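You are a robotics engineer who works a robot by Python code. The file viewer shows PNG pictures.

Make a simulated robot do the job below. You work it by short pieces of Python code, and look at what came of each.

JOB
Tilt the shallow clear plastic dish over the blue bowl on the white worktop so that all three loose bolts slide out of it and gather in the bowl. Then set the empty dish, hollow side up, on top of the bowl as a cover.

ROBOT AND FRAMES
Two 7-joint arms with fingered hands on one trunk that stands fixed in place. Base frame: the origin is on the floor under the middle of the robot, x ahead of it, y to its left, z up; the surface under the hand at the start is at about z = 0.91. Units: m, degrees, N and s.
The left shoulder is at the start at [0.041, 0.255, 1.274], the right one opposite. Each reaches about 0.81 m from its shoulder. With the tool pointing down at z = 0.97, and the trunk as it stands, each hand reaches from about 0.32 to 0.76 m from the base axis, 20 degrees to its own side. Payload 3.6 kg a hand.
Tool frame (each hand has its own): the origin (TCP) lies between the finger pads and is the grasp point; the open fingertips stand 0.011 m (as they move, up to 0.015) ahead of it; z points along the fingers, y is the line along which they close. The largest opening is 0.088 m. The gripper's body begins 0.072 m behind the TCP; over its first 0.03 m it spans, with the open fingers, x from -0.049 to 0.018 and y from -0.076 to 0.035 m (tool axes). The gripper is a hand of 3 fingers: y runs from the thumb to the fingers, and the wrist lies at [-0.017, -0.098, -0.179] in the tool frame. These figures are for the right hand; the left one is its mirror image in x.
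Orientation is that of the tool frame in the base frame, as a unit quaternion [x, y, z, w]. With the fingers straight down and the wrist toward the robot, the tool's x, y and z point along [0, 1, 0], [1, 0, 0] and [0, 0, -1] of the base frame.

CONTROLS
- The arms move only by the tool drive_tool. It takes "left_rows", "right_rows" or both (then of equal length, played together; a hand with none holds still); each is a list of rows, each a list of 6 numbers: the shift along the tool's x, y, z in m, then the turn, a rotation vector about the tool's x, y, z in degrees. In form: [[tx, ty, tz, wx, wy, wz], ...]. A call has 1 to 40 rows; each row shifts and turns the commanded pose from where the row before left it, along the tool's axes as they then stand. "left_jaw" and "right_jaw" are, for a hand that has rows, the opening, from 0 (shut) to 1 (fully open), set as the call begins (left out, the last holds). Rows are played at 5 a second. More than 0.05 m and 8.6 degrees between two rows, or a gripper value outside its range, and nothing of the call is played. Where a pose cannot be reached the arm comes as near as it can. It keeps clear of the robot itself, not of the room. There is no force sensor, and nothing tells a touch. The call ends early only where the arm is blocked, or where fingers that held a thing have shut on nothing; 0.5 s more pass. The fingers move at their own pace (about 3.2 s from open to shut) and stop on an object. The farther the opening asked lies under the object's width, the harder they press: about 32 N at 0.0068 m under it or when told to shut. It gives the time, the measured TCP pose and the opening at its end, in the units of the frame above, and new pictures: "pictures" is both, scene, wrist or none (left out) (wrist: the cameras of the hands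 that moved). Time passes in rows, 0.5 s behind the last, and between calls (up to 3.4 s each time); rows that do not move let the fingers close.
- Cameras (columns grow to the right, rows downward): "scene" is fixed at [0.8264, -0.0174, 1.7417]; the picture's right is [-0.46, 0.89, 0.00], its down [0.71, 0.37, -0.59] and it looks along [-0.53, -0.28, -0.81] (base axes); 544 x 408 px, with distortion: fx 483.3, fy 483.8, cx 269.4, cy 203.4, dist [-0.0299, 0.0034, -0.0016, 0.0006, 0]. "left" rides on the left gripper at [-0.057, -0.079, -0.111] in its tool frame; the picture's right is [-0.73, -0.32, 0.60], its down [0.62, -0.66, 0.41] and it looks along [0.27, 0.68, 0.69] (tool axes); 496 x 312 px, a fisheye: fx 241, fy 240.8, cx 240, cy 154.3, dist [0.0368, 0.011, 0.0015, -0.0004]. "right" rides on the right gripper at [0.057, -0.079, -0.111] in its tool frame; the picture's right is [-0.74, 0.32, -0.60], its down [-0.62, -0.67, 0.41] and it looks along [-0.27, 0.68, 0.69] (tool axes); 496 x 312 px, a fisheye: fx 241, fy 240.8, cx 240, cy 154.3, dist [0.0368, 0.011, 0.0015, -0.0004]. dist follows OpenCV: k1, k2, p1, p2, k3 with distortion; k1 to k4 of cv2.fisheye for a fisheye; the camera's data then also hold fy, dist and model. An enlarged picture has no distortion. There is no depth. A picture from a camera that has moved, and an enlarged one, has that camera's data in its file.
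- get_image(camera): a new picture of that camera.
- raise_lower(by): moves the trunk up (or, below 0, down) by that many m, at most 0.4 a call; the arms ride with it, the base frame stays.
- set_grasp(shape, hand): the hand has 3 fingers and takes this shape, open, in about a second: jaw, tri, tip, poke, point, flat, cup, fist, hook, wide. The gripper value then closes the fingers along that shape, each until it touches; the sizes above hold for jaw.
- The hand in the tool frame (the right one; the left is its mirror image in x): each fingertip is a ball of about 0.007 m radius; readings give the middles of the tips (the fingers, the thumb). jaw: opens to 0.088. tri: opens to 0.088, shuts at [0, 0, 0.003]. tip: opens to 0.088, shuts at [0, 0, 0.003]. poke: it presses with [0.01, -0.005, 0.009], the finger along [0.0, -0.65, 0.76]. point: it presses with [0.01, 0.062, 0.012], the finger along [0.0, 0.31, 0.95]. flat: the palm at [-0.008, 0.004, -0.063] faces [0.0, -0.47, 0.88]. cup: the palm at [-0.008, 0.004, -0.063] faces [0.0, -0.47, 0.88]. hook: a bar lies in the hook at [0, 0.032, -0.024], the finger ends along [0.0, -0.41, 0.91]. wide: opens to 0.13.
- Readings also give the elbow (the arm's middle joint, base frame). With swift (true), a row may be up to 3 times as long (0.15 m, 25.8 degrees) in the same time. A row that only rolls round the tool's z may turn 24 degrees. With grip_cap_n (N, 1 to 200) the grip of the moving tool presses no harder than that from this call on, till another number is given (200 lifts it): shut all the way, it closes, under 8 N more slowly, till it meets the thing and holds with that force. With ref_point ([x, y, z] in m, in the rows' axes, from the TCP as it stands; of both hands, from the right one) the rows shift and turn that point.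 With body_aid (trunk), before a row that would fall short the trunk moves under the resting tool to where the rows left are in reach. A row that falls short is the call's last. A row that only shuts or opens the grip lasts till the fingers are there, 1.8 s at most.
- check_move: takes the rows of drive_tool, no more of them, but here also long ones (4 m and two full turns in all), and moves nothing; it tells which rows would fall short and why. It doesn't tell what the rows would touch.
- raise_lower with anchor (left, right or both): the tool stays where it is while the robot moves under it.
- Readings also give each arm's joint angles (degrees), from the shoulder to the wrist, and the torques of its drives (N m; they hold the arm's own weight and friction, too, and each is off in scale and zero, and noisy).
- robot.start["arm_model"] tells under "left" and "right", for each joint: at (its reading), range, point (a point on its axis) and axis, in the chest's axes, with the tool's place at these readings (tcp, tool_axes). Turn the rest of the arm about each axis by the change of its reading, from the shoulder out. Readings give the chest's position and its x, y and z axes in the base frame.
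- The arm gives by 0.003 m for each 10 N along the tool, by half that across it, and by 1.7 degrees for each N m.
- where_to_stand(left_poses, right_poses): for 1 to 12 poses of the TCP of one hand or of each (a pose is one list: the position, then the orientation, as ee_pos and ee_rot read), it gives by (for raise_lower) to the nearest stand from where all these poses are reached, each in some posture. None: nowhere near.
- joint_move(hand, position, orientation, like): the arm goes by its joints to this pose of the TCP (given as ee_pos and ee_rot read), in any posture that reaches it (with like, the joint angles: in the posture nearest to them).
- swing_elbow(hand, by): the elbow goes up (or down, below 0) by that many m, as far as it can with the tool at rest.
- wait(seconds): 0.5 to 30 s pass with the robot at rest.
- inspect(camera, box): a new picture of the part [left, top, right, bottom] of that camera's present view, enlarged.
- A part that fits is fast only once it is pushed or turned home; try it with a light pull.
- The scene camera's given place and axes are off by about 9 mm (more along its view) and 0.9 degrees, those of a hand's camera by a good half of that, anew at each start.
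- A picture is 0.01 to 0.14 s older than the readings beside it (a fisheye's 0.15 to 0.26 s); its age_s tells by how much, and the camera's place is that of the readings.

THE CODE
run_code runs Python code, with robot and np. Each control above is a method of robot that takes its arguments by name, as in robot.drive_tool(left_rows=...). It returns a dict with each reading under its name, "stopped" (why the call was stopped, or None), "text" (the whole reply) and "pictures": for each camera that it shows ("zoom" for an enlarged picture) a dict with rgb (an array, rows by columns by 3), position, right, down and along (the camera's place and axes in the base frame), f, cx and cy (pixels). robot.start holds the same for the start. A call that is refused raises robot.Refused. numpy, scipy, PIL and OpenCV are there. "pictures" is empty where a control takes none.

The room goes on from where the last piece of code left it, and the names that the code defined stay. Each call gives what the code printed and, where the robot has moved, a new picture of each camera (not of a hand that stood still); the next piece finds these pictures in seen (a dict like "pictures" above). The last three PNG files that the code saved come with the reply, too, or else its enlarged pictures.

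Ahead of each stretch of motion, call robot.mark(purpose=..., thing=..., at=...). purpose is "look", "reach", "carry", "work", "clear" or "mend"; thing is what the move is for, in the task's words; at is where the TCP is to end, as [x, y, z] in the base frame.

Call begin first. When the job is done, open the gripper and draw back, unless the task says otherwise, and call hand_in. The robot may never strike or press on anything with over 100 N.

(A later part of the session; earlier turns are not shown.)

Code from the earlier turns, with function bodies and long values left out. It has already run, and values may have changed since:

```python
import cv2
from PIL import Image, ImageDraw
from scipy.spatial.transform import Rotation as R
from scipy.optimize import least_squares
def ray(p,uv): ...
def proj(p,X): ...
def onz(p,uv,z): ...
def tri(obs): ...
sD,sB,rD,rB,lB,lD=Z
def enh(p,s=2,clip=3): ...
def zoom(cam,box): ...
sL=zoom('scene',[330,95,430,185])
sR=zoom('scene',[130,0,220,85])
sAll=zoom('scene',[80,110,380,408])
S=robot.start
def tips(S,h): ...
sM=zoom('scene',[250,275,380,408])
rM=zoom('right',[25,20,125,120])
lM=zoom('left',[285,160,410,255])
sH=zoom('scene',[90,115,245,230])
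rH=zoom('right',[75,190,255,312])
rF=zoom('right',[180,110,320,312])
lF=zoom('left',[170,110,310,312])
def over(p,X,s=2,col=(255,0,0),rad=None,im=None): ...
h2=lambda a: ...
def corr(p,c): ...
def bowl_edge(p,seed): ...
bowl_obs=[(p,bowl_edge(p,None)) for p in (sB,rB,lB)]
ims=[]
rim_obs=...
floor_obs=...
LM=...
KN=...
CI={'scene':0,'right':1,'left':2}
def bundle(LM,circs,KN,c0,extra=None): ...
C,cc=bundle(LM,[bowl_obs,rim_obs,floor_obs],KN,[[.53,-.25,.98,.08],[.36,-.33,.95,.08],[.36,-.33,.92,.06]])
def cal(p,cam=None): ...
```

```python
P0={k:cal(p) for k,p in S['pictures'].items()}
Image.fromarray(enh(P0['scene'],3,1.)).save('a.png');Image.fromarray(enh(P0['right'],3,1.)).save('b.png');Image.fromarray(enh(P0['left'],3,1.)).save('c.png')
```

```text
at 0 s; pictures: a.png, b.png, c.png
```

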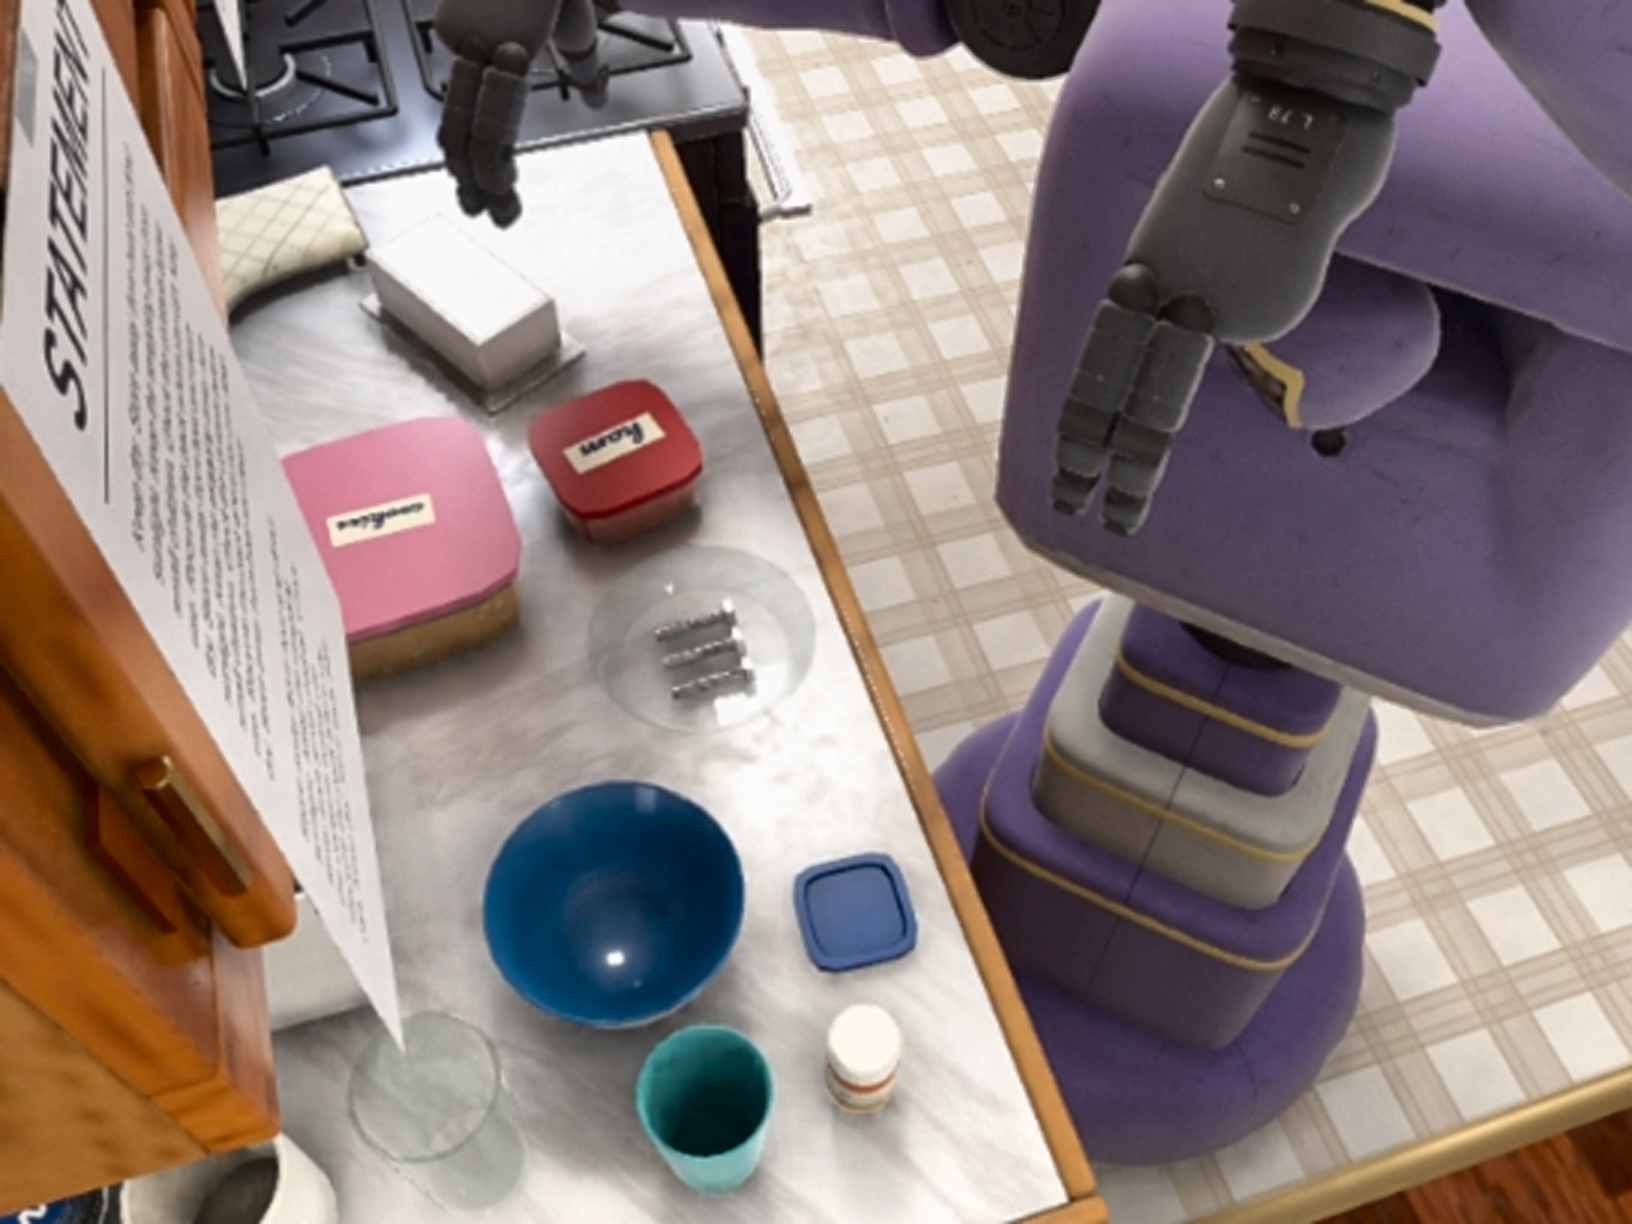

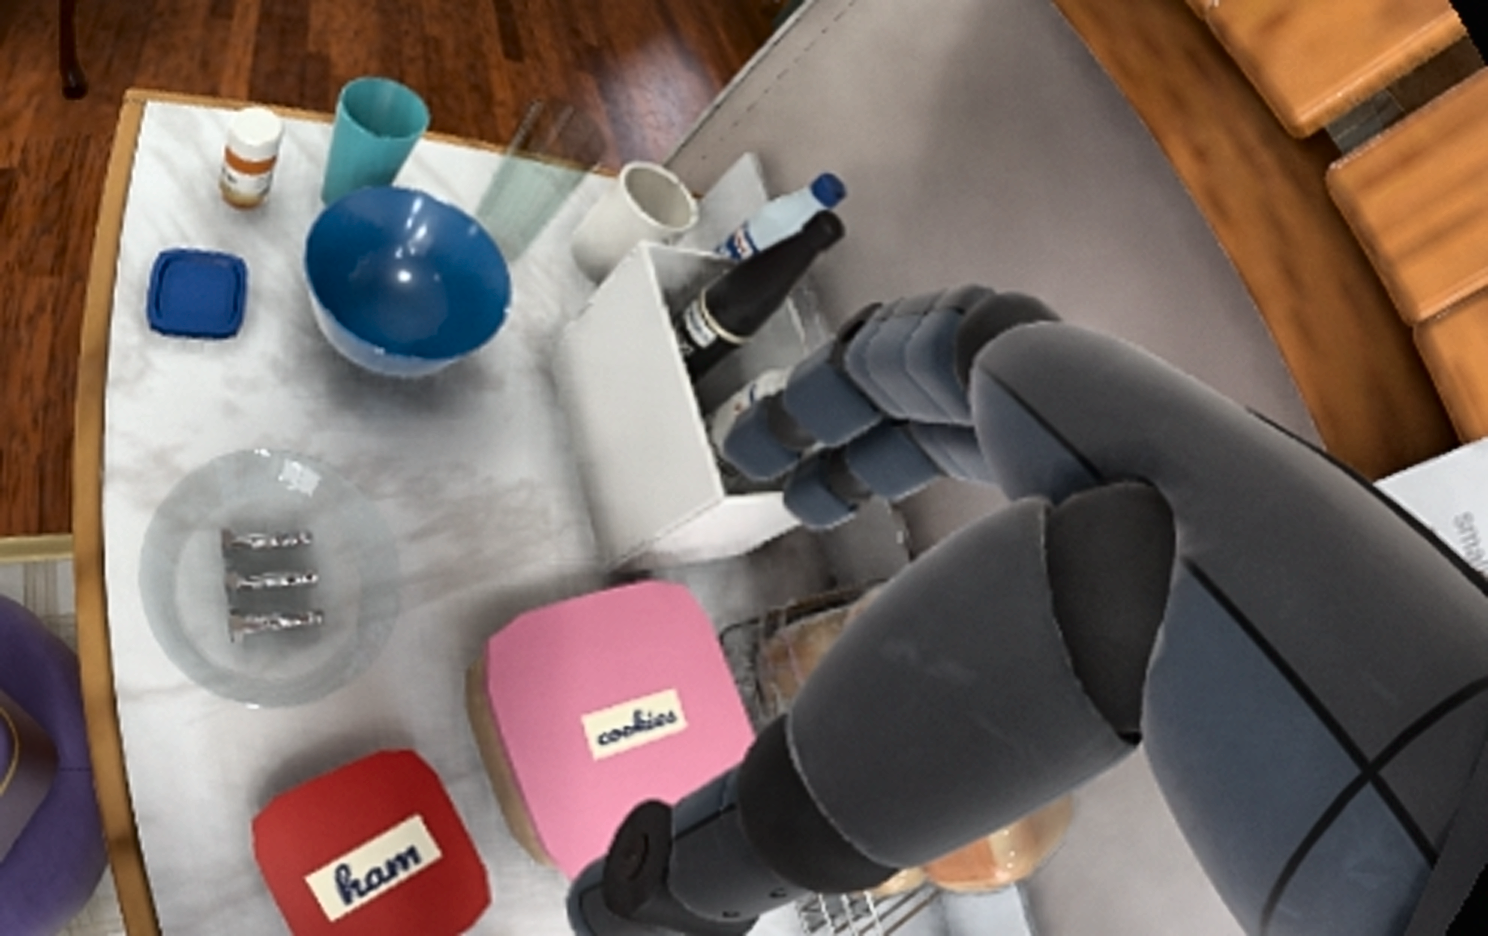

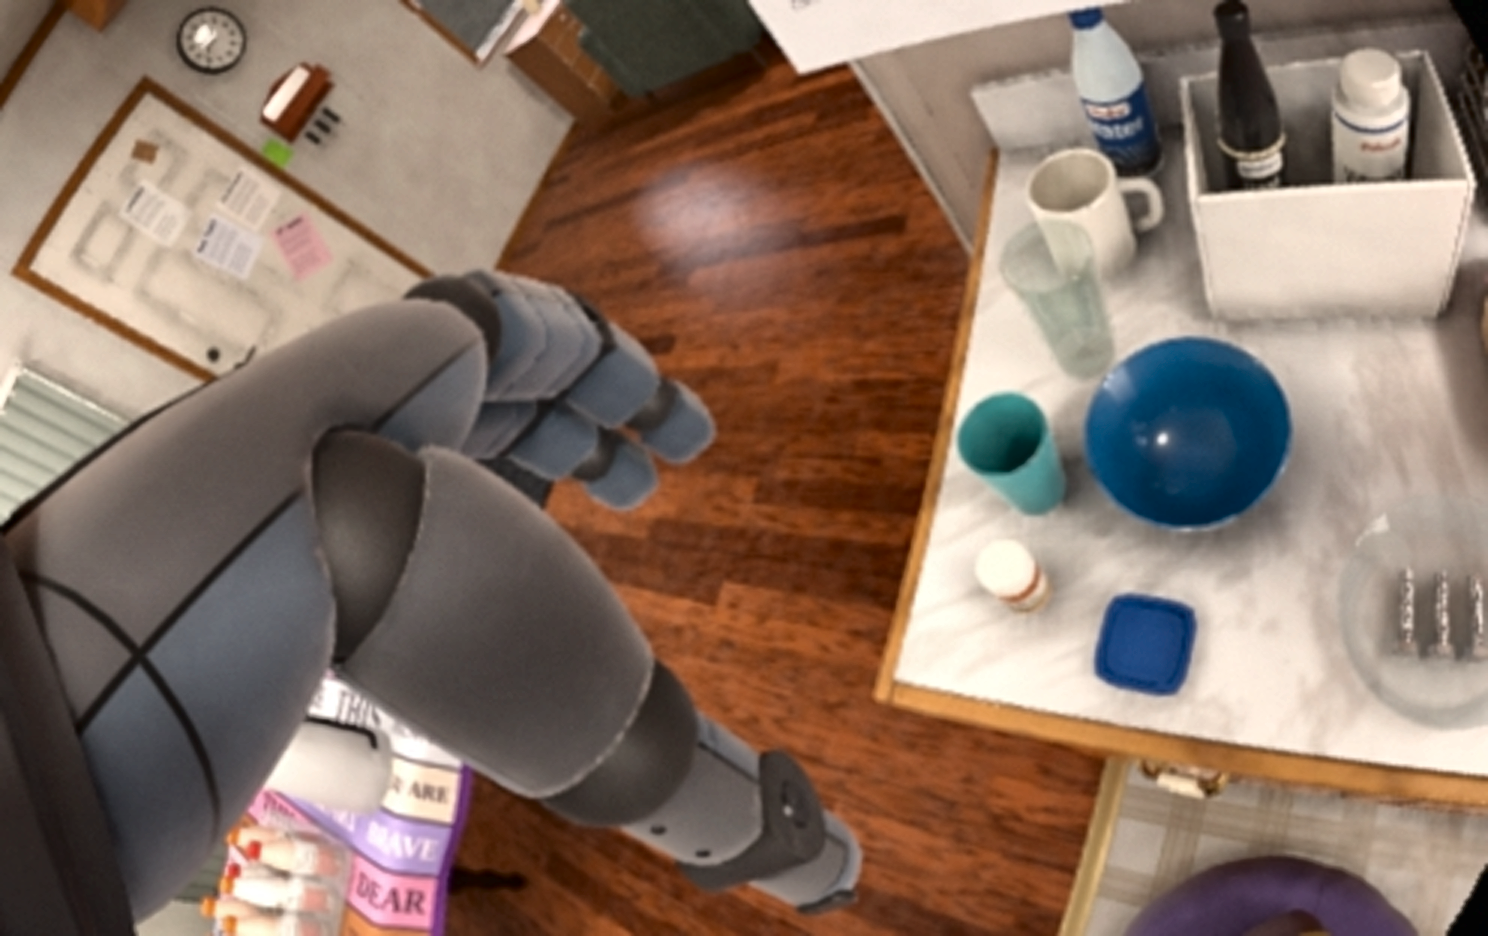

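```python
h3=lambda a:(np.array(a,float)+.5)/3-.5
s_,r_,l_=P0['scene'],P0['right'],P0['left']
print('paper corner',tri([(s_,h3((402,1050))),(l_,h3((800,72)))]))
print('edge',onz(s_,h3([(1068,1200),(648,133)]),.9147))
print('cup',tri([(s_,h3((705,1092))),(l_,h3((1002,432))),(r_,h3((385,108)))]))
print('glass',tri([(s_,h3((424,1087))),(l_,h3((1047,258)))]))
print('box top',tri([(r_,h3((722,496))),(l_,h3((1472,182)))]),tri([(r_,h3((641,243))),(l_,h3((1192,198)))]))
print('ham',onz(s_,h3([(530,432),(582,517),(700,468),(648,380),(698,445),(685,482)]),.963))
print('cook',onz(s_,h3([(515,570),(460,417),(345,632)]),.982))
AM=S['arm_model']['right']
cpos=np.array(S['chest position']); cax=np.array(S['chest axes']).T
def fk(q,cpos=cpos,cax=cax):
    Rm=np.eye(3);t=np.zeros(3);pts=[]
    for i in range(7):
        p=np.array(AM['point'][i]);a=np.array(AM['axis'][i]);a=a/np.linalg.norm(a)
        pts.append(cpos+cax@(Rm@p+t))
        Ri=R.from_rotvec(a*np.radians(q[i]-AM['at'][i])).as_matrix()
        t=Rm@(p-Ri@p)+t;Rm=Rm@Ri
    return cpos+cax@(Rm@np.array(AM['tcp'])+t),R.from_matrix(cax@Rm@np.array(AM['tool_axes']).T),np.array(pts)
p,rr,pts=fk(S['right_joint angles']);print(p,rr.as_quat(),pts)
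print(rr.inv().apply(pts-p))
Rdown=R.from_matrix(np.array([[0,1,0],[1,0,0],[0,0,-1.]]).T)
def ori(yaw,pitch):
    # yaw: heading of the hand; pitch>0: fingers lean forward from straight down
    return R.from_euler('z',yaw,degrees=True)*R.from_euler('y',-pitch,degrees=True)*Rdown
print(ori(0,37).as_matrix())
def rows_from(p0,R0,poses):
    rows=[]
    for p,Rr in poses:
        rows.append(list(R0.inv().apply(np.array(p)-p0))+list(np.degrees((R0.inv()*Rr).as_rotvec())))
        p0,R0=np.array(p),Rr
    return [[float(v) for v in r] for r in rows]
D=np.array([.3629,-.3263]);B=np.array([.5672,-.2629])
p0=np.array(S['right_ee_pos']);R0=R.from_quat(S['right_ee_rot'])
for yaw in (-30,-20,-10,0,10):
    u=np.array([np.cos(np.radians(yaw)),np.sin(np.radians(yaw))])
    g=np.r_[D-u*.069,.934]
    c=robot.check_move(right_rows=rows_from(p0,R0,[(g-ori(yaw,37).apply([0,0,.05]),ori(yaw,37)),(g,ori(yaw,37))]))
    print(yaw,c['text'])
```

```text
paper corner (array([ 0.7444, -0.1996,  1.2793]), [np.float64(3.889103496020556e-05), np.float64(3.8891034960117576e-05)])
edge [[ 0.5782  0.0295  0.9147]
 [-0.1193 -0.6678  0.9147]]
cup (array([ 0.6449, -0.1579,  1.0151]), [np.float64(0.00045206159845814526), np.float64(0.0013436889972230992), np.float64(0.000996962368887206)])
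glass (array([ 0.7152, -0.2704,  1.0511]), [np.float64(0.00023284248544183617), np.float64(0.00023284248544193497)])
box top (array([ 0.5191, -0.5049,  1.0672]), [np.float64(0.0010362089052153413), np.float64(0.0010362089052156442)]) (array([ 0.6604, -0.3721,  1.0607]), [np.float64(0.0018997332467450053), np.float64(0.0018997332467450459)])
ham [[ 0.2768 -0.5215  0.963 ]
 [ 0.3261 -0.4443  0.963 ]
 [ 0.2481 -0.3945  0.963 ]
 [ 0.191  -0.4731  0.963 ]
 [ 0.2297 -0.4069  0.963 ]
 [ 0.2645 -0.3973  0.963 ]]
cook [[ 0.3973 -0.4483  0.982 ]
 [ 0.3017 -0.5617  0.982 ]
 [ 0.4906 -0.5164  0.982 ]]
[ 0.3106 -0.433   1.2658] [0.7073 0.707  0.0012 0.0012] [[ 0.0409 -0.1858  1.2742]
 [ 0.0408 -0.2539  1.2742]
 [ 0.0432 -0.3447  1.2514]
 [ 0.0667 -0.5615  1.2204]
 [ 0.1214 -0.5428  1.2979]
 [ 0.2121 -0.4497  1.4444]
 [ 0.2454 -0.4497  1.4005]]
[[ 0.2471 -0.2697 -0.0094]
 [ 0.179  -0.2698 -0.0094]
 [ 0.0882 -0.2675  0.0134]
 [-0.1286 -0.244   0.0445]
 [-0.1099 -0.189  -0.0328]
 [-0.0167 -0.0978 -0.179 ]
 [-0.0167 -0.0647 -0.135 ]]
[[ 0.      0.7986  0.6018]
 [ 1.      0.      0.    ]
 [ 0.      0.6018 -0.7986]]
-30 right hand would fall short: row 1, 2 (row 1: joint 4 at its end (1 is at the shoulder); short by 0.276 m and 40.0 degrees; another posture of the arm reaches the last pose; with body_aid the robot looks for a place from which the rows are in reach)
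right fingertips at the last pose, as now bent (base frame): [[0.345, -0.303, 0.964], [0.335, -0.32, 0.964], [0.269, -0.27, 0.904]]
-20 right hand would fall short: row 1, 2 (row 1: joint 4 at its end (1 is at the shoulder); short by 0.268 m and 35.0 degrees; another posture of the arm reaches the last pose; with body_aid the robot looks for a place from which the rows are in reach)
right fingertips at the last pose, as now bent (base frame): [[0.341, -0.306, 0.964], [0.335, -0.325, 0.964], [0.26, -0.287, 0.904]]
-10 right hand would fall short: row 1, 2 (row 1: joint 4 at its end (1 is at the shoulder); short by 0.258 m and 31.0 degrees; another posture of the arm reaches the last pose; with body_aid the robot looks for a place from which the rows are in reach)
right fingertips at the last pose, as now bent (base frame): [[0.339, -0.31, 0.964], [0.335, -0.33, 0.964], [0.256, -0.306, 0.904]]
0 right hand would fall short: row 1, 2 (row 1: joint 4 at its end (1 is at the shoulder); short by 0.247 m and 29.0 degrees; another posture of the arm reaches the last pose; with body_aid the robot looks for a place from which the rows are in reach)
right fingertips at the last pose, as now bent (base frame): [[0.336, -0.315, 0.964], [0.336, -0.335, 0.964], [0.254, -0.324, 0.904]]
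10 right hand would fall short: row 1, 2 (row 1: joint 4 at its end (1 is at the shoulder); short by 0.233 m and 29.0 degrees; another posture of the arm reaches the last pose; with body_aid the robot looks for a place from which the rows are in reach)
right fingertips at the last pose, as now bent (base frame): [[0.335, -0.319, 0.964], [0.339, -0.339, 0.964], [0.255, -0.343, 0.904]]
at 0 s; pictures: scene
```

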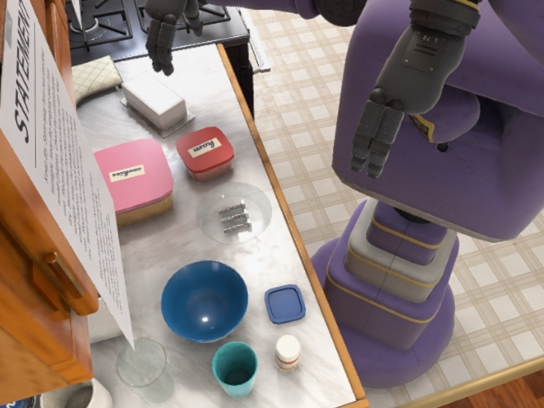

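```python
W=np.array([-.017,-.098,-.179]);SH=np.array([.041,-.254,1.274])
lo,hi=np.array(AM['range']).T
def ik(p,Rr,q0):
    def f(q):
        a,b,_=fk(q); return np.r_[(a-p)*1000,(b*Rr.inv()).as_rotvec()*300,(q-q0)*.02]
    s=least_squares(f,np.clip(q0,lo+.1,hi-.1),bounds=(lo,hi)); return s.x,np.linalg.norm(s.fun[:6])
def ease(n):
    t=np.arange(1,n+1)/n; return t*t*(3-2*t)
def approach(yaw,pitch,pre,n=18):
    Rf=ori(yaw,pitch);w0=p0+R0.apply(W)-SH;w1=pre+Rf.apply(W)-SH
    d0,d1=np.linalg.norm(w0),np.linalg.norm(w1)
    out=[]
    for s in ease(n):
        w=w0*(1-s)+w1*s; w=w/np.linalg.norm(w)*(d1+(d0-d1)*(1-s)**2)
        Rr=ori(yaw*s,pitch*(1-(1-s)**1.3))
        out.append((SH+w-Rr.apply(W),Rr))
    return out,d1
for yaw in (0,-10):
    u=np.array([np.cos(np.radians(yaw)),np.sin(np.radians(yaw))])
    g=np.r_[D-u*.070,.935]
    pre=g+np.r_[-u*.012,.04]
    path,d1=approach(yaw,42,pre)
    print(yaw,d1)
    q=np.array(S['right_joint angles'])
    for p,Rr in path+[(g,ori(yaw,42))]:
        q,e=ik(p,Rr,q);print(p,q.round(0),round(e,1),fk(q)[2][3])
    print(robot.check_move(right_rows=rows_from(p0,R0,path+[(g,ori(yaw,42))]))['text'])
```

```text
0 0.25264165901881763
[ 0.3146 -0.436   1.2614] [   8.   75.   46.  129.   88. -108.   29.] 0.0 [ 0.0668 -0.5606  1.2157]
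[ 0.319  -0.437   1.2567] [   8.   73.   46.  130.   86. -107.   28.] 0.0 [ 0.0671 -0.5588  1.2071]
[ 0.3257 -0.4388  1.2489] [   7.   71.   46.  131.   83. -106.   27.] 0.0 [ 0.0672 -0.5554  1.193 ]
[ 0.3342 -0.4414  1.2379] [   6.   67.   46.  132.   79. -104.   25.] 0.0 [ 0.0663 -0.5496  1.1737]
[ 0.3438 -0.4447  1.2229] [   4.   62.   47.  133.   74. -101.   22.] 0.0 [ 0.0634 -0.5404  1.1494]
[ 0.3534 -0.4482  1.2029] [  2.  57.  47. 135.  69. -97.  18.] 0.0 [ 0.0568 -0.5264  1.1203]
[ 0.3617 -0.451   1.177 ] [ -2.  50.  47. 136.  64. -92.  13.] 0.0 [ 0.0445 -0.5056  1.0877]
[ 0.3667 -0.4511  1.1445] [ -6.  41.  47. 137.  58. -85.   7.] 0.0 [ 0.0251 -0.4763  1.0541]
[ 0.3661 -0.4461  1.1069] [-11.  32.  46. 139.  54. -76.  -0.] 0.0 [-0.002  -0.4375  1.024 ]
[ 0.3589 -0.4341  1.0687] [-17.  22.  44. 140.  51. -67.  -8.] 0.0 [-0.0349 -0.392   1.0034]
[ 0.3463 -0.4159  1.0356] [-23.  14.  42. 140.  51. -57. -16.] 0.0 [-0.0696 -0.3465  0.996 ]
[ 0.3311 -0.3948  1.0112] [-29.   7.  39. 141.  52. -48. -24.] 0.0 [-0.1021 -0.3084  1.0008]
[ 0.3163 -0.3744  0.9954] [-34.   2.  35. 141.  55. -40. -31.] 0.0 [-0.1297 -0.2819  1.0129]
[ 0.3037 -0.357   0.9862] [-39.  -0.  31. 142.  58. -33. -38.] 0.0 [-0.1519 -0.2669  1.0276]
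[ 0.2939 -0.3435  0.9809] [-44.  -1.  28. 142.  61. -27. -43.] 0.0 [-0.1685 -0.2609  1.0413]
[ 0.2868 -0.334   0.9777] [-47.  -1.  25. 142.  64. -23. -46.] 0.0 [-0.18   -0.2602  1.0521]
[ 0.2824 -0.3282  0.9758] [-48.  -1.  24. 142.  65. -20. -49.] 0.0 [-0.1867 -0.2613  1.059 ]
[ 0.2809 -0.3263  0.975 ] [-49.  -1.  23. 142.  66. -19. -50.] 0.0 [-0.1888 -0.2617  1.0613]
[ 0.2929 -0.3263  0.935 ] [-47.   6.  17. 133.  70. -10. -55.] 0.0 [-0.1799 -0.2933  1.0554]
every row is in reach
right fingertips at the last pose, as now bent (base frame): [[0.333, -0.315, 0.969], [0.333, -0.335, 0.969], [0.256, -0.325, 0.902]]
-10 0.24016793315140322
[ 0.3147 -0.4357  1.2615] [   8.   75.   46.  129.   88. -108.   29.] 0.0 [ 0.0668 -0.5607  1.216 ]
[ 0.3193 -0.4361  1.2568] [   8.   74.   46.  130.   86. -107.   29.] 0.0 [ 0.0671 -0.5591  1.2082]
[ 0.3264 -0.4369  1.2493] [   7.   71.   46.  131.   83. -105.   28.] 0.0 [ 0.0671 -0.556   1.1955]
[ 0.3356 -0.4383  1.2385] [   6.   68.   46.  133.   79. -103.   27.] 0.0 [ 0.0664 -0.551   1.178 ]
[ 0.3464 -0.4404  1.224 ] [   4.   64.   45.  134.   73. -101.   25.] 0.0 [ 0.0638 -0.543   1.1557]
[ 0.3578 -0.4428  1.2045] [  2.  59.  45. 136.  67. -97.  22.] 0.0 [ 0.0578 -0.5308  1.1286]
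[ 0.3687 -0.4446  1.1784] [ -2.  52.  44. 138.  60. -91.  19.] 0.0 [ 0.0463 -0.5125  1.0973]
[ 0.3767 -0.4439  1.1446] [ -7.  44.  43. 139.  52. -84.  15.] 0.0 [ 0.0268 -0.4854  1.0636]
[ 0.3787 -0.4374  1.1038] [-12.  35.  40. 141.  45. -74.  10.] 0.0 [-0.0019 -0.4477  1.0318]
[ 0.3722 -0.4228  1.0614] [-18.  25.  36. 142.  37. -63.   5.] 0.0 [-0.0385 -0.4006  1.009 ]
[ 0.3577 -0.4012  1.0254] [-25.  15.  32. 143.  32. -52.  -0.] 0.0 [-0.0775 -0.3509  1.0008]
[ 0.3395 -0.3775  1.0008] [-32.   7.  28. 143.  28. -41.  -5.] 0.0 [-0.1129 -0.3077  1.0066]
[ 0.322  -0.3561  0.987 ] [-37.   2.  24. 144.  25. -32.  -8.] 0.0 [-0.1409 -0.2758  1.02  ]
[ 0.3074 -0.3391  0.9804] [-42.  -2.  20. 144.  24. -24. -11.] 0.3 [-0.1612 -0.2546  1.0348]
[ 0.2963 -0.3268  0.9775] [-46.  -4.  17. 144.  23. -19. -13.] 1.0 [-0.1751 -0.2414  1.0476]
[ 0.2885 -0.3185  0.9762] [-48.  -5.  15. 144.  22. -15. -14.] 1.2 [-0.1839 -0.233   1.057 ]
[ 0.2838 -0.3137  0.9754] [-49.  -6.  14. 144.  22. -13. -14.] 1.3 [-0.1889 -0.2283  1.0628]
[ 0.2821 -0.3121  0.975 ] [-50.  -6.  14. 144.  22. -12. -15.] 1.3 [-0.1905 -0.2266  1.0647]
[ 0.294  -0.3141  0.935 ] [-46.  -5.  12. 136.  21.  -8. -15.] 0.0 [-0.1772 -0.2347  1.0501]
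right hand would fall short: row 13, 14, 15, 16 (row 13: joint 4 at its end (1 is at the shoulder); short by 0.021 m and 2.0 degrees; another posture of the arm reaches the last pose; with body_aid the robot looks for a place from which the rows are in reach)
right fingertips at the last pose, as now bent (base frame): [[0.335, -0.31, 0.969], [0.331, -0.329, 0.969], [0.257, -0.306, 0.902]]
at 0 s; pictures: scene
```

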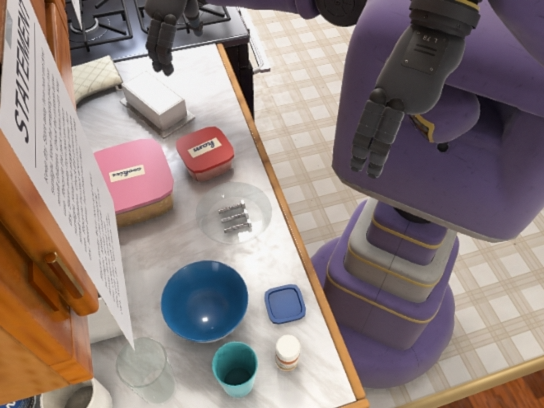

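```python
from scipy.spatial import cKDTree
ZB=.988;RB=.0738;RD=.0773;HD=.029
# dish frame: origin at rim centre, z up
ang=np.radians(np.arange(0,360,3))
prof=[(0.0,-HD),(.02,-HD),(.04,-HD),(.05,-HD),(.058,-HD),(.064,-.024),(.069,-.017),(.073,-.009),(RD,0)]
prof=np.array(prof);prof=np.c_[np.interp(np.linspace(0,8,41),range(9),prof[:,0]),np.interp(np.linspace(0,8,41),range(9),prof[:,1])]
DP=np.array([[r*np.cos(a),r*np.sin(a),z] for r,z in prof for a in ang])
bp=[(.0738,0),(.071,0),(.069,-.01),(.066,-.02),(.062,-.03),(.056,-.04)]
BP=np.array([[B[0]+r*np.cos(a),B[1]+r*np.sin(a),ZB+z] for r,z in bp for a in np.radians(np.arange(0,360,1.5))]);BT=cKDTree(BP)
def dish_pour(th,xl,zl,az,head):
    u=np.array([np.cos(np.radians(az)),np.sin(np.radians(az)),0]);ax=np.cross([0,0,1],u)
    Rt=R.from_rotvec(ax*np.radians(th))
    c=np.r_[B,ZB+zl]+u*xl-Rt.apply(u*RD)
    return c,Rt*R.from_euler('z',head,degrees=True)
def clear(c,Rd): return BT.query(c+Rd.apply(DP))[0].min()
for th in (0,10,20,30,40,50,60,70,80,90,100):
    o=[]
    for xl in (.02,.01,0,-.01,-.02):
        z=.06
        while clear(*dish_pour(th,xl,z,40,20))>.010: z-=.002
        o.append(round(z,3))
    print(th,o)
Tg=(np.array([-.070,0,-.009]),ori(0,42))
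def tool(c,Rd,Tg): return c+Rd.apply(Tg[0]),Rd*Tg[1]
edge=lambda p:(p[0]-.5795-(p[1]-.0306))*.7071
for az,head in ((40,20),(45,25),(30,15)):
  for th in (0,40,70,85,100):
    p,Rr=tool(*dish_pour(th,-.01,0,az,head),Tg);w=p+Rr.apply(W)
    print(az,head,th,p,w,round(edge(w),3))
```

```text
0 [0.038, 0.038, 0.038, 0.038, 0.038]
10 [0.028, 0.028, 0.03, 0.03, 0.032]
20 [0.016, 0.02, 0.022, 0.024, 0.026]
30 [0.006, 0.01, 0.012, 0.016, 0.02]
40 [-0.004, -0.0, 0.004, 0.008, 0.012]
50 [-0.016, -0.01, -0.004, -0.0, 0.006]
60 [-0.024, -0.02, -0.014, -0.008, -0.002]
70 [-0.024, -0.026, -0.024, -0.018, -0.01]
80 [-0.024, -0.026, -0.026, -0.024, -0.018]
90 [-0.024, -0.026, -0.028, -0.026, -0.024]
100 [-0.02, -0.024, -0.026, -0.026, -0.024]
40 20 0 [ 0.4345 -0.343   0.979 ] [ 0.2594 -0.4248  1.0464] 0.096
40 20 40 [ 0.4558 -0.3252  1.0731] [ 0.3473 -0.351   1.2448] 0.106
40 20 70 [ 0.5002 -0.2879  1.1194] [ 0.4677 -0.25    1.318 ] 0.119
40 20 85 [ 0.5277 -0.2648  1.1297] [ 0.5347 -0.1938  1.3217] 0.127
40 20 100 [ 0.5564 -0.2407  1.1305] [ 0.6001 -0.1389  1.3027] 0.134
45 25 0 [ 0.442  -0.3542  0.979 ] [ 0.2747 -0.451   1.0464] 0.125
45 25 40 [ 0.4616 -0.3346  1.0731] [ 0.3558 -0.3699  1.2448] 0.125
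45 25 70 [ 0.5026 -0.2936  1.1194] [ 0.467  -0.2587  1.318 ] 0.125
45 25 85 [ 0.528  -0.2682  1.1297] [ 0.5288 -0.1969  1.3217] 0.125
45 25 100 [ 0.5545 -0.2417  1.1305] [ 0.5891 -0.1366  1.3027] 0.125
30 15 0 [ 0.424  -0.3247  0.979 ] [ 0.2423 -0.3909  1.0464] 0.06
30 15 40 [ 0.4483 -0.3106  1.0743] [ 0.3428 -0.3329  1.2483] 0.09
30 15 70 [ 0.4992 -0.2812  1.1211] [ 0.481  -0.2531  1.3231] 0.131
30 15 85 [ 0.5308 -0.263   1.1316] [ 0.5579 -0.2088  1.3272] 0.154
30 15 100 [ 0.5636 -0.2441  1.1323] [ 0.633  -0.1654  1.3081] 0.176
at 0 s; pictures: none, as the robot has not moved
```

```python
for dz in (.08,.12):
    off=np.array([0,0,dz])
    SH=np.array([.041,-.254,1.274+dz])
    g=np.r_[D-np.array([.070,0]),.935];pre=g+[-.015,0,.04]
    path,d1=approach(0,42,pre,14)
    full=[(p0,R0)]+path+[(g,ori(0,42)),(g+[.01,0,.05],ori(0,42)),(g+[.05,0,.10],ori(8,42))]+[tool(*dish_pour(th,xl,zl,30,15),Tg) for th,xl,zl in ((0,.01,.05),(30,.005,.02),(60,-.005,-.005),(80,-.01,-.012),(100,-.01,-.012),(50,.03,.02),(0,.077,.03))]
    print(dz,robot.check_move(right_rows=rows_from(p0,R0,[(p-off,Rr) for p,Rr in full]))['text'])
    q=np.array(S['right_joint angles'])
    for p,Rr in full:
        q,e=ik(p-off,Rr,q);print(p,q.round(0),round(e,1),fk(q)[2][3]+off)
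print(robot.where_to_stand(right_poses=[list(map(float,np.r_[p,Rr.as_quat()])) for p,Rr in full[-11:]])['text'])
```

```text
0.08 every row is in reach
right fingertips at the last pose, as now bent (base frame): [[0.535, -0.26, 0.963], [0.541, -0.279, 0.963], [0.464, -0.289, 0.896]]
[ 0.3128 -0.4356  1.2629] [  -1.   61.   48.  136.   77. -107.   23.] 0.0 [ 0.051  -0.5363  1.2189]
[ 0.3172 -0.438   1.2603] [  -1.   60.   48.  136.   75. -106.   22.] 0.0 [ 0.0501 -0.5345  1.215 ]
[ 0.3281 -0.4445  1.2514] [  -2.   58.   47.  135.   72. -103.   19.] 0.0 [ 0.0469 -0.5287  1.2038]
[ 0.3435 -0.4538  1.2346] [ -4.  54.  46. 134.  67. -98.  15.] 0.0 [ 0.0404 -0.5176  1.185 ]
[ 0.3599 -0.4635  1.2071] [ -7.  48.  45. 132.  61. -91.   9.] 0.0 [ 0.0285 -0.4989  1.1593]
[ 0.3723 -0.4694  1.1672] [-10.  40.  43. 131.  56. -81.   2.] 0.0 [ 0.0093 -0.4694  1.129 ]
[ 0.3756 -0.466   1.1176] [-15.  30.  41. 130.  51. -69.  -7.] 0.0 [-0.0186 -0.4283  1.1008]
[ 0.3672 -0.4504  1.0674] [-21.  21.  38. 128.  50. -56. -16.] 0.0 [-0.0529 -0.3812  1.0837]
[ 0.3502 -0.4253  1.0269] [-27.  13.  34. 127.  52. -43. -26.] 0.0 [-0.089  -0.3401  1.0825]
[ 0.3304 -0.3975  1.0006] [-34.   9.  29. 126.  58. -30. -36.] 0.0 [-0.1226 -0.3165  1.0944]
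[ 0.3122 -0.3723  0.9865] [-41.  10.  23. 126.  65. -17. -44.] 0.0 [-0.1508 -0.3182  1.1149]
[ 0.2975 -0.3522  0.9799] [-47.  16.  15. 126.  67.  -3. -45.] 0.0 [-0.1679 -0.3478  1.1403]
[ 0.2869 -0.3379  0.9771] [-49.  20.  10. 126.  65.   6. -44.] 0.0 [-0.1735 -0.3642  1.1542]
[ 0.2803 -0.3293  0.9757] [-51.  21.   7. 125.  64.  10. -43.] 0.0 [-0.1762 -0.3689  1.1599]
[ 0.2779 -0.3263  0.975 ] [-51.  21.   6. 125.  63.  11. -43.] 0.0 [-0.1773 -0.3696  1.1614]
[ 0.2929 -0.3263  0.935 ] [-45.  25.   0. 116.  61.  16. -39.] 0.0 [-0.1498 -0.3838  1.1423]
[ 0.3029 -0.3263  0.985 ] [-47.  28.   3. 127.  94.  15. -70.] 0.0 [-0.1529 -0.4019  1.1575]
[ 0.3429 -0.3263  1.035 ] [-45.  50.   2. 132. 117.  22. -78.] 0.0 [-0.0884 -0.4937  1.1995]
[ 0.4413 -0.3147  1.029 ] [-14.  57. -16. 118. 132.  17. -83.] 0.0 [ 0.0152 -0.5122  1.1787]
[ 0.4499 -0.3097  1.0727] [ 109.   70. -147.  125.  164.   39.  -77.] 49.3 [ 0.1662 -0.5409  1.3636]
[ 0.4843 -0.2898  1.104 ] [ 127.   39. -147.  108.   78.  -43.   46.] 0.0 [ 0.2646 -0.4382  1.4733]
[ 0.52   -0.2692  1.1172] [ 115.   25. -136.   81.  103.  -65.   20.] 0.0 [ 0.3178 -0.3689  1.4454]
[ 0.5636 -0.2441  1.1203] [  94.   -2. -131.   19.  111.  -95.  -12.] 0.1 [ 0.3524 -0.2236  1.338 ]
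[ 0.4975 -0.2822  1.1132] [ 102.   57. -111.  112.   60.  -59.   43.] 0.0 [ 0.2346 -0.4995  1.3732]
[ 0.4993 -0.2812  1.009 ] [  70.   62. -118.  107.  -55.  -49.  135.] 0.0 [ 0.1918 -0.5167  1.2745]
0.12 right hand would fall short: row 23 (row 23: the arm is stretched; short by 0.004 m and 1.0 degrees; another posture of the arm reaches the last pose; with body_aid the robot looks for a place from which the rows are in reach)
right fingertips at the last pose, as now bent (base frame): [[0.535, -0.26, 0.923], [0.541, -0.279, 0.923], [0.464, -0.289, 0.856]]
[ 0.3128 -0.4356  1.2629] [  -7.   54.   48.  138.   70. -104.   19.] 0.0 [ 0.031  -0.5201  1.2293]
[ 0.3177 -0.4386  1.2596] [  -7.   54.   47.  138.   69. -102.   18.] 0.0 [ 0.0297 -0.5179  1.2258]
[ 0.33   -0.4467  1.2486] [ -8.  51.  46. 136.  66. -99.  15.] 0.0 [ 0.0256 -0.511   1.2158]
[ 0.3466 -0.4574  1.2279] [-10.  48.  44. 134.  61. -92.  10.] 0.0 [ 0.0177 -0.4981  1.1992]
[ 0.3629 -0.4672  1.1953] [-12.  42.  42. 131.  56. -83.   3.] 0.0 [ 0.0048 -0.4768  1.177 ]
[ 0.3734 -0.4708  1.1509] [-15.  34.  40. 128.  52. -72.  -4.] 0.0 [-0.0145 -0.4454  1.1525]
[ 0.3736 -0.4636  1.1005] [-19.  26.  37. 125.  49. -59. -13.] 0.0 [-0.0402 -0.4061  1.1326]
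[ 0.3632 -0.4452  1.0536] [-24.  18.  33. 122.  50. -46. -22.] 0.0 [-0.07   -0.3675  1.1241]
[ 0.3462 -0.4198  1.0181] [-30.  14.  29. 120.  55. -32. -32.] 0.0 [-0.1007 -0.3417  1.1289]
[ 0.3275 -0.3933  0.9958] [-36.  14.  22. 119.  63. -18. -41.] 0.0 [-0.1288 -0.3417  1.1459]
[ 0.3106 -0.3697  0.9839] [-42.  21.  12. 117.  64.  -1. -40.] 0.0 [-0.1451 -0.3728  1.1719]
[ 0.2968 -0.3509  0.9785] [-45.  24.   6. 117.  61.  10. -37.] 0.0 [-0.1509 -0.3851  1.1841]
[ 0.2866 -0.3374  0.9765] [-46.  25.   3. 117.  59.  15. -36.] 0.0 [-0.1549 -0.3871  1.1891]
[ 0.2802 -0.3291  0.9755] [-47.  25.   1. 117.  58.  18. -36.] 0.0 [-0.1577 -0.3864  1.1914]
[ 0.2779 -0.3263  0.975 ] [-47.  25.   0. 117.  57.  18. -36.] 0.0 [-0.1588 -0.3858  1.192 ]
[ 0.2929 -0.3263  0.935 ] [-40.  27.  -5. 107.  55.  23. -32.] 0.0 [-0.1302 -0.3916  1.1708]
[ 0.3029 -0.3263  0.985 ] [-44.  20.   4. 118.  57.  10. -37.] 0.0 [-0.1518 -0.3648  1.1734]
[ 0.3429 -0.3263  1.035 ] [-39.  24.  10. 124.  58.  -5. -34.] 0.0 [-0.1278 -0.3842  1.1646]
[ 0.4413 -0.3147  1.029 ] [-17.  30.   1. 110.  62. -11. -34.] 0.0 [-0.0259 -0.4119  1.132 ]
[ 0.4499 -0.3097  1.0727] [  0.  30.   1. 123.  28. -66.  -4.] 0.0 [ 0.0568 -0.4086  1.1222]
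[ 0.4843 -0.2898  1.104 ] [  32.   25.  -17.  106.   22. -105.   -4.] 0.0 [ 0.2051 -0.3761  1.157 ]
[ 0.52   -0.2692  1.1172] [  52.   18.  -31.   80.   22. -115.   -6.] 0.0 [ 0.2849 -0.3349  1.215 ]
[ 0.5636 -0.2441  1.1203] [  79.   -5.  -39.   11.   16. -100.  -19.] 3.2 [ 0.3467 -0.2085  1.3429]
[ 0.4975 -0.2822  1.1132] [  28.   17.   -7.  110.   17. -100.  -10.] 0.0 [ 0.1906 -0.3433  1.1339]
[ 0.4993 -0.2812  1.009 ] [ -4.  30. -11. 100.  33.  -8.  -6.] 0.0 [ 0.0372 -0.4044  1.1195]
by: None
at 0 s; pictures: scene
```

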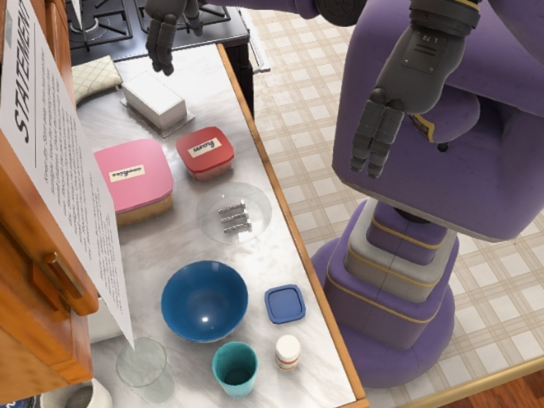

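```python
g=np.r_[D-np.array([.070,0]),.935];pre=g+[-.015,0,.04]
robot.mark(purpose='reach',thing='shallow clear plastic dish',at=[float(v) for v in g])
st=robot.raise_lower(by=.085,anchor='right')
print(st['text'])
def pose(st): return np.array(st['right_ee_pos']),R.from_quat(st['right_ee_rot'])
p0,R0=pose(st)
cpos=np.array(st['chest position']); cax=np.array(st['chest axes']).T
SH=cpos+cax@np.array(AM['point'][1])
path,d1=approach(0,42,pre,18)
rows=rows_from(p0,R0,path)
print(np.array([p for p,_ in path]),np.linalg.norm(np.array(rows)[:,:3],axis=1).max())
print(robot.check_move(right_rows=rows)['text'])
```

```text
time_s: 2.0
left_ee_pos: [0.4366, -0.0698, 1.4461]
left_ee_rot: [0.707, 0.708, 0.0, -0.002]
left_opening: 0.0879
left_shape: jaw
left_fingertips: [[-0.0104, 0.0512, 0.0033], [0.0102, 0.0513, 0.0026], [0.0001, -0.0509, 0.0005]]
left_joint angles: [109.9, -6.7, -59.1, 76.4, 61.8, -115.5, 71.5]
left_joint torques: [11.14, 2.49, 3.3, -1.0, -0.24, 0.22, 0.27]
left_elbow: [0.3147, 0.1948, 1.4711]
right_ee_pos: [0.3134, -0.4367, 1.2626]
right_ee_rot: [0.706, 0.708, -0.001, -0.001]
right_opening: 0.0878
right_shape: jaw
right_fingertips: [[0.0103, 0.0509, 0.0019], [-0.0102, 0.0507, 0.0031], [0.0, -0.0516, 0.0016]]
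right_joint angles: [-0.7, 60.7, 44.0, 135.5, 74.7, -106.5, 23.6]
right_joint torques: [3.89, 11.45, 3.34, 0.52, -0.17, 0.39, 0.05]
right_elbow: [0.0457, -0.5364, 1.2211]
trunk travel left (down, up): [-0.502, 0.255]
chest position: [0.0122, -0.0017, 1.3598]
chest axes: [[0.9997, 0.0, -0.0255], [0.0, 1.0, 0.0016], [0.0255, -0.0016, 0.9997]]
[[ 0.3165 -0.4383  1.2611]
 [ 0.3236 -0.4421  1.2556]
 [ 0.3341 -0.4478  1.2457]
 [ 0.3468 -0.4545  1.2306]
 [ 0.3597 -0.4611  1.2089]
 [ 0.3706 -0.4655  1.18  ]
 [ 0.3769 -0.4657  1.1447]
 [ 0.3767 -0.4594  1.1059]
 [ 0.3695 -0.4464  1.0683]
 [ 0.357  -0.4281  1.0363]
 [ 0.3417 -0.4074  1.0124]
 [ 0.3262 -0.3871  0.9964]
 [ 0.3122 -0.3688  0.9867]
 [ 0.3002 -0.3536  0.9812]
 [ 0.2908 -0.3418  0.9783]
 [ 0.2838 -0.3333  0.9766]
 [ 0.2795 -0.3281  0.9755]
 [ 0.2779 -0.3263  0.975 ]] 0.04046495978462984
every row is in reach
right fingertips at the last pose, as now bent (base frame): [[0.318, -0.314, 1.009], [0.318, -0.334, 1.009], [0.241, -0.324, 0.942]]
at 2 s; pictures: scene, left
```

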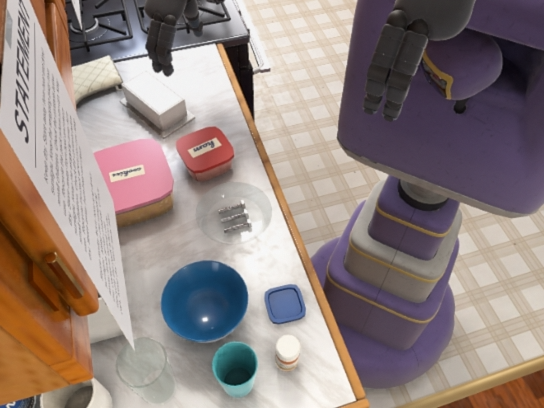

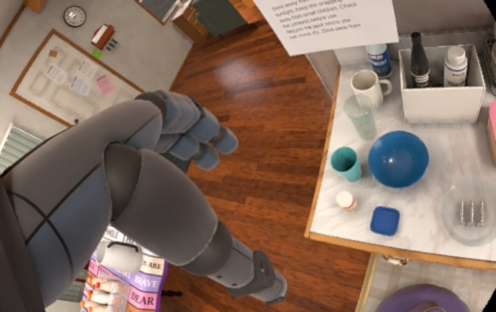

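```python
L1=dict(seen['left']);L1['cam']='left'
pre=np.array([.276,D[1],.972])
path,d1=approach(0,42,pre,18)
rows=rows_from(p0,R0,path)
st=robot.drive_tool(right_rows=rows,right_jaw=.2)
cmd=path[-1]
def show(st):
    print('stopped',st['stopped'],'t',st['time_s'])
    for k in st:
        if k.startswith('right_') or k.startswith('chest p'): print(k,st[k])
show(st)
print(cmd[0],cmd[1].as_quat())
```

```text
stopped None t 6.7
right_ee_pos [0.2753, -0.3251, 0.9751]
right_ee_rot [0.661, 0.659, 0.252, 0.255]
right_opening 0.0171
right_shape jaw
right_fingertips [[0.01, 0.0162, 0.0027], [-0.0104, 0.0156, 0.0034], [0.0002, -0.0166, 0.0029]]
right_joint angles [-50.5, 17.5, 7.1, 124.5, 54.7, 7.5, -36.7]
right_joint torques [-4.6, 2.28, 2.08, 5.28, -0.09, 0.57, -0.01]
right_elbow [-0.186, -0.3519, 1.1558]
chest position [0.0106, -0.0005, 1.3598]
[ 0.276  -0.3263  0.972 ] [0.6601 0.6601 0.2534 0.2534]
at 7 s; pictures: scene, right
```

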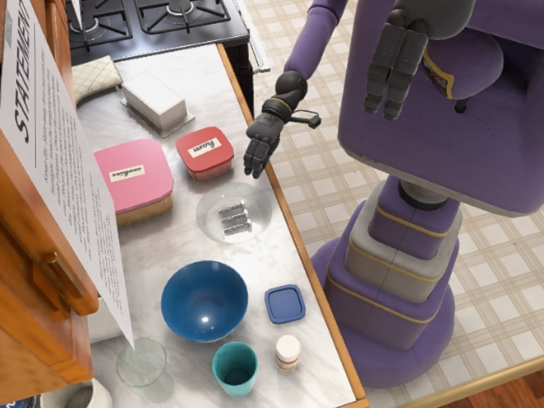

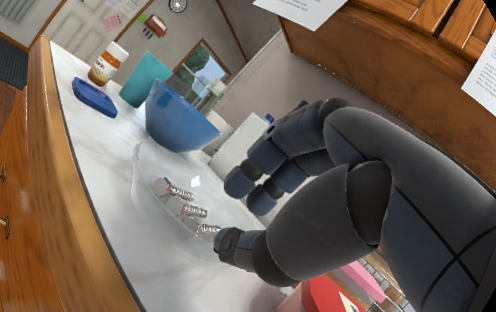

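```python
def zoom(cam,box):
    p=robot.inspect(camera=cam,box=box)['pictures']['zoom'];p['cam']=cam;return p
R2=dict(seen['right']);R2['cam']='right';S2=st
r2D=zoom('right',[115,130,265,280]);r2B=zoom('right',[125,65,230,165]);s2F=zoom('scene',[215,110,305,200])
def circ(c,n=90):
    a=np.linspace(0,2*np.pi,n,endpoint=False);return np.c_[c[0]+c[3]*np.cos(a),c[1]+c[3]*np.sin(a),np.full(n,c[2])]
CP=np.vstack([circ(c) for c in cc])
Image.fromarray(over(cal(r2D),tips(st,'right'),rad=.007,im=over(cal(r2D),CP))).save('a.png')
Image.fromarray(over(cal(r2B),CP)).save('b.png')
Image.fromarray(over(cal(s2F),tips(st,'right'),rad=.007,im=over(cal(s2F),CP))).save('c.png')
```

```text
at 7 s; pictures: a.png, b.png, c.png
```

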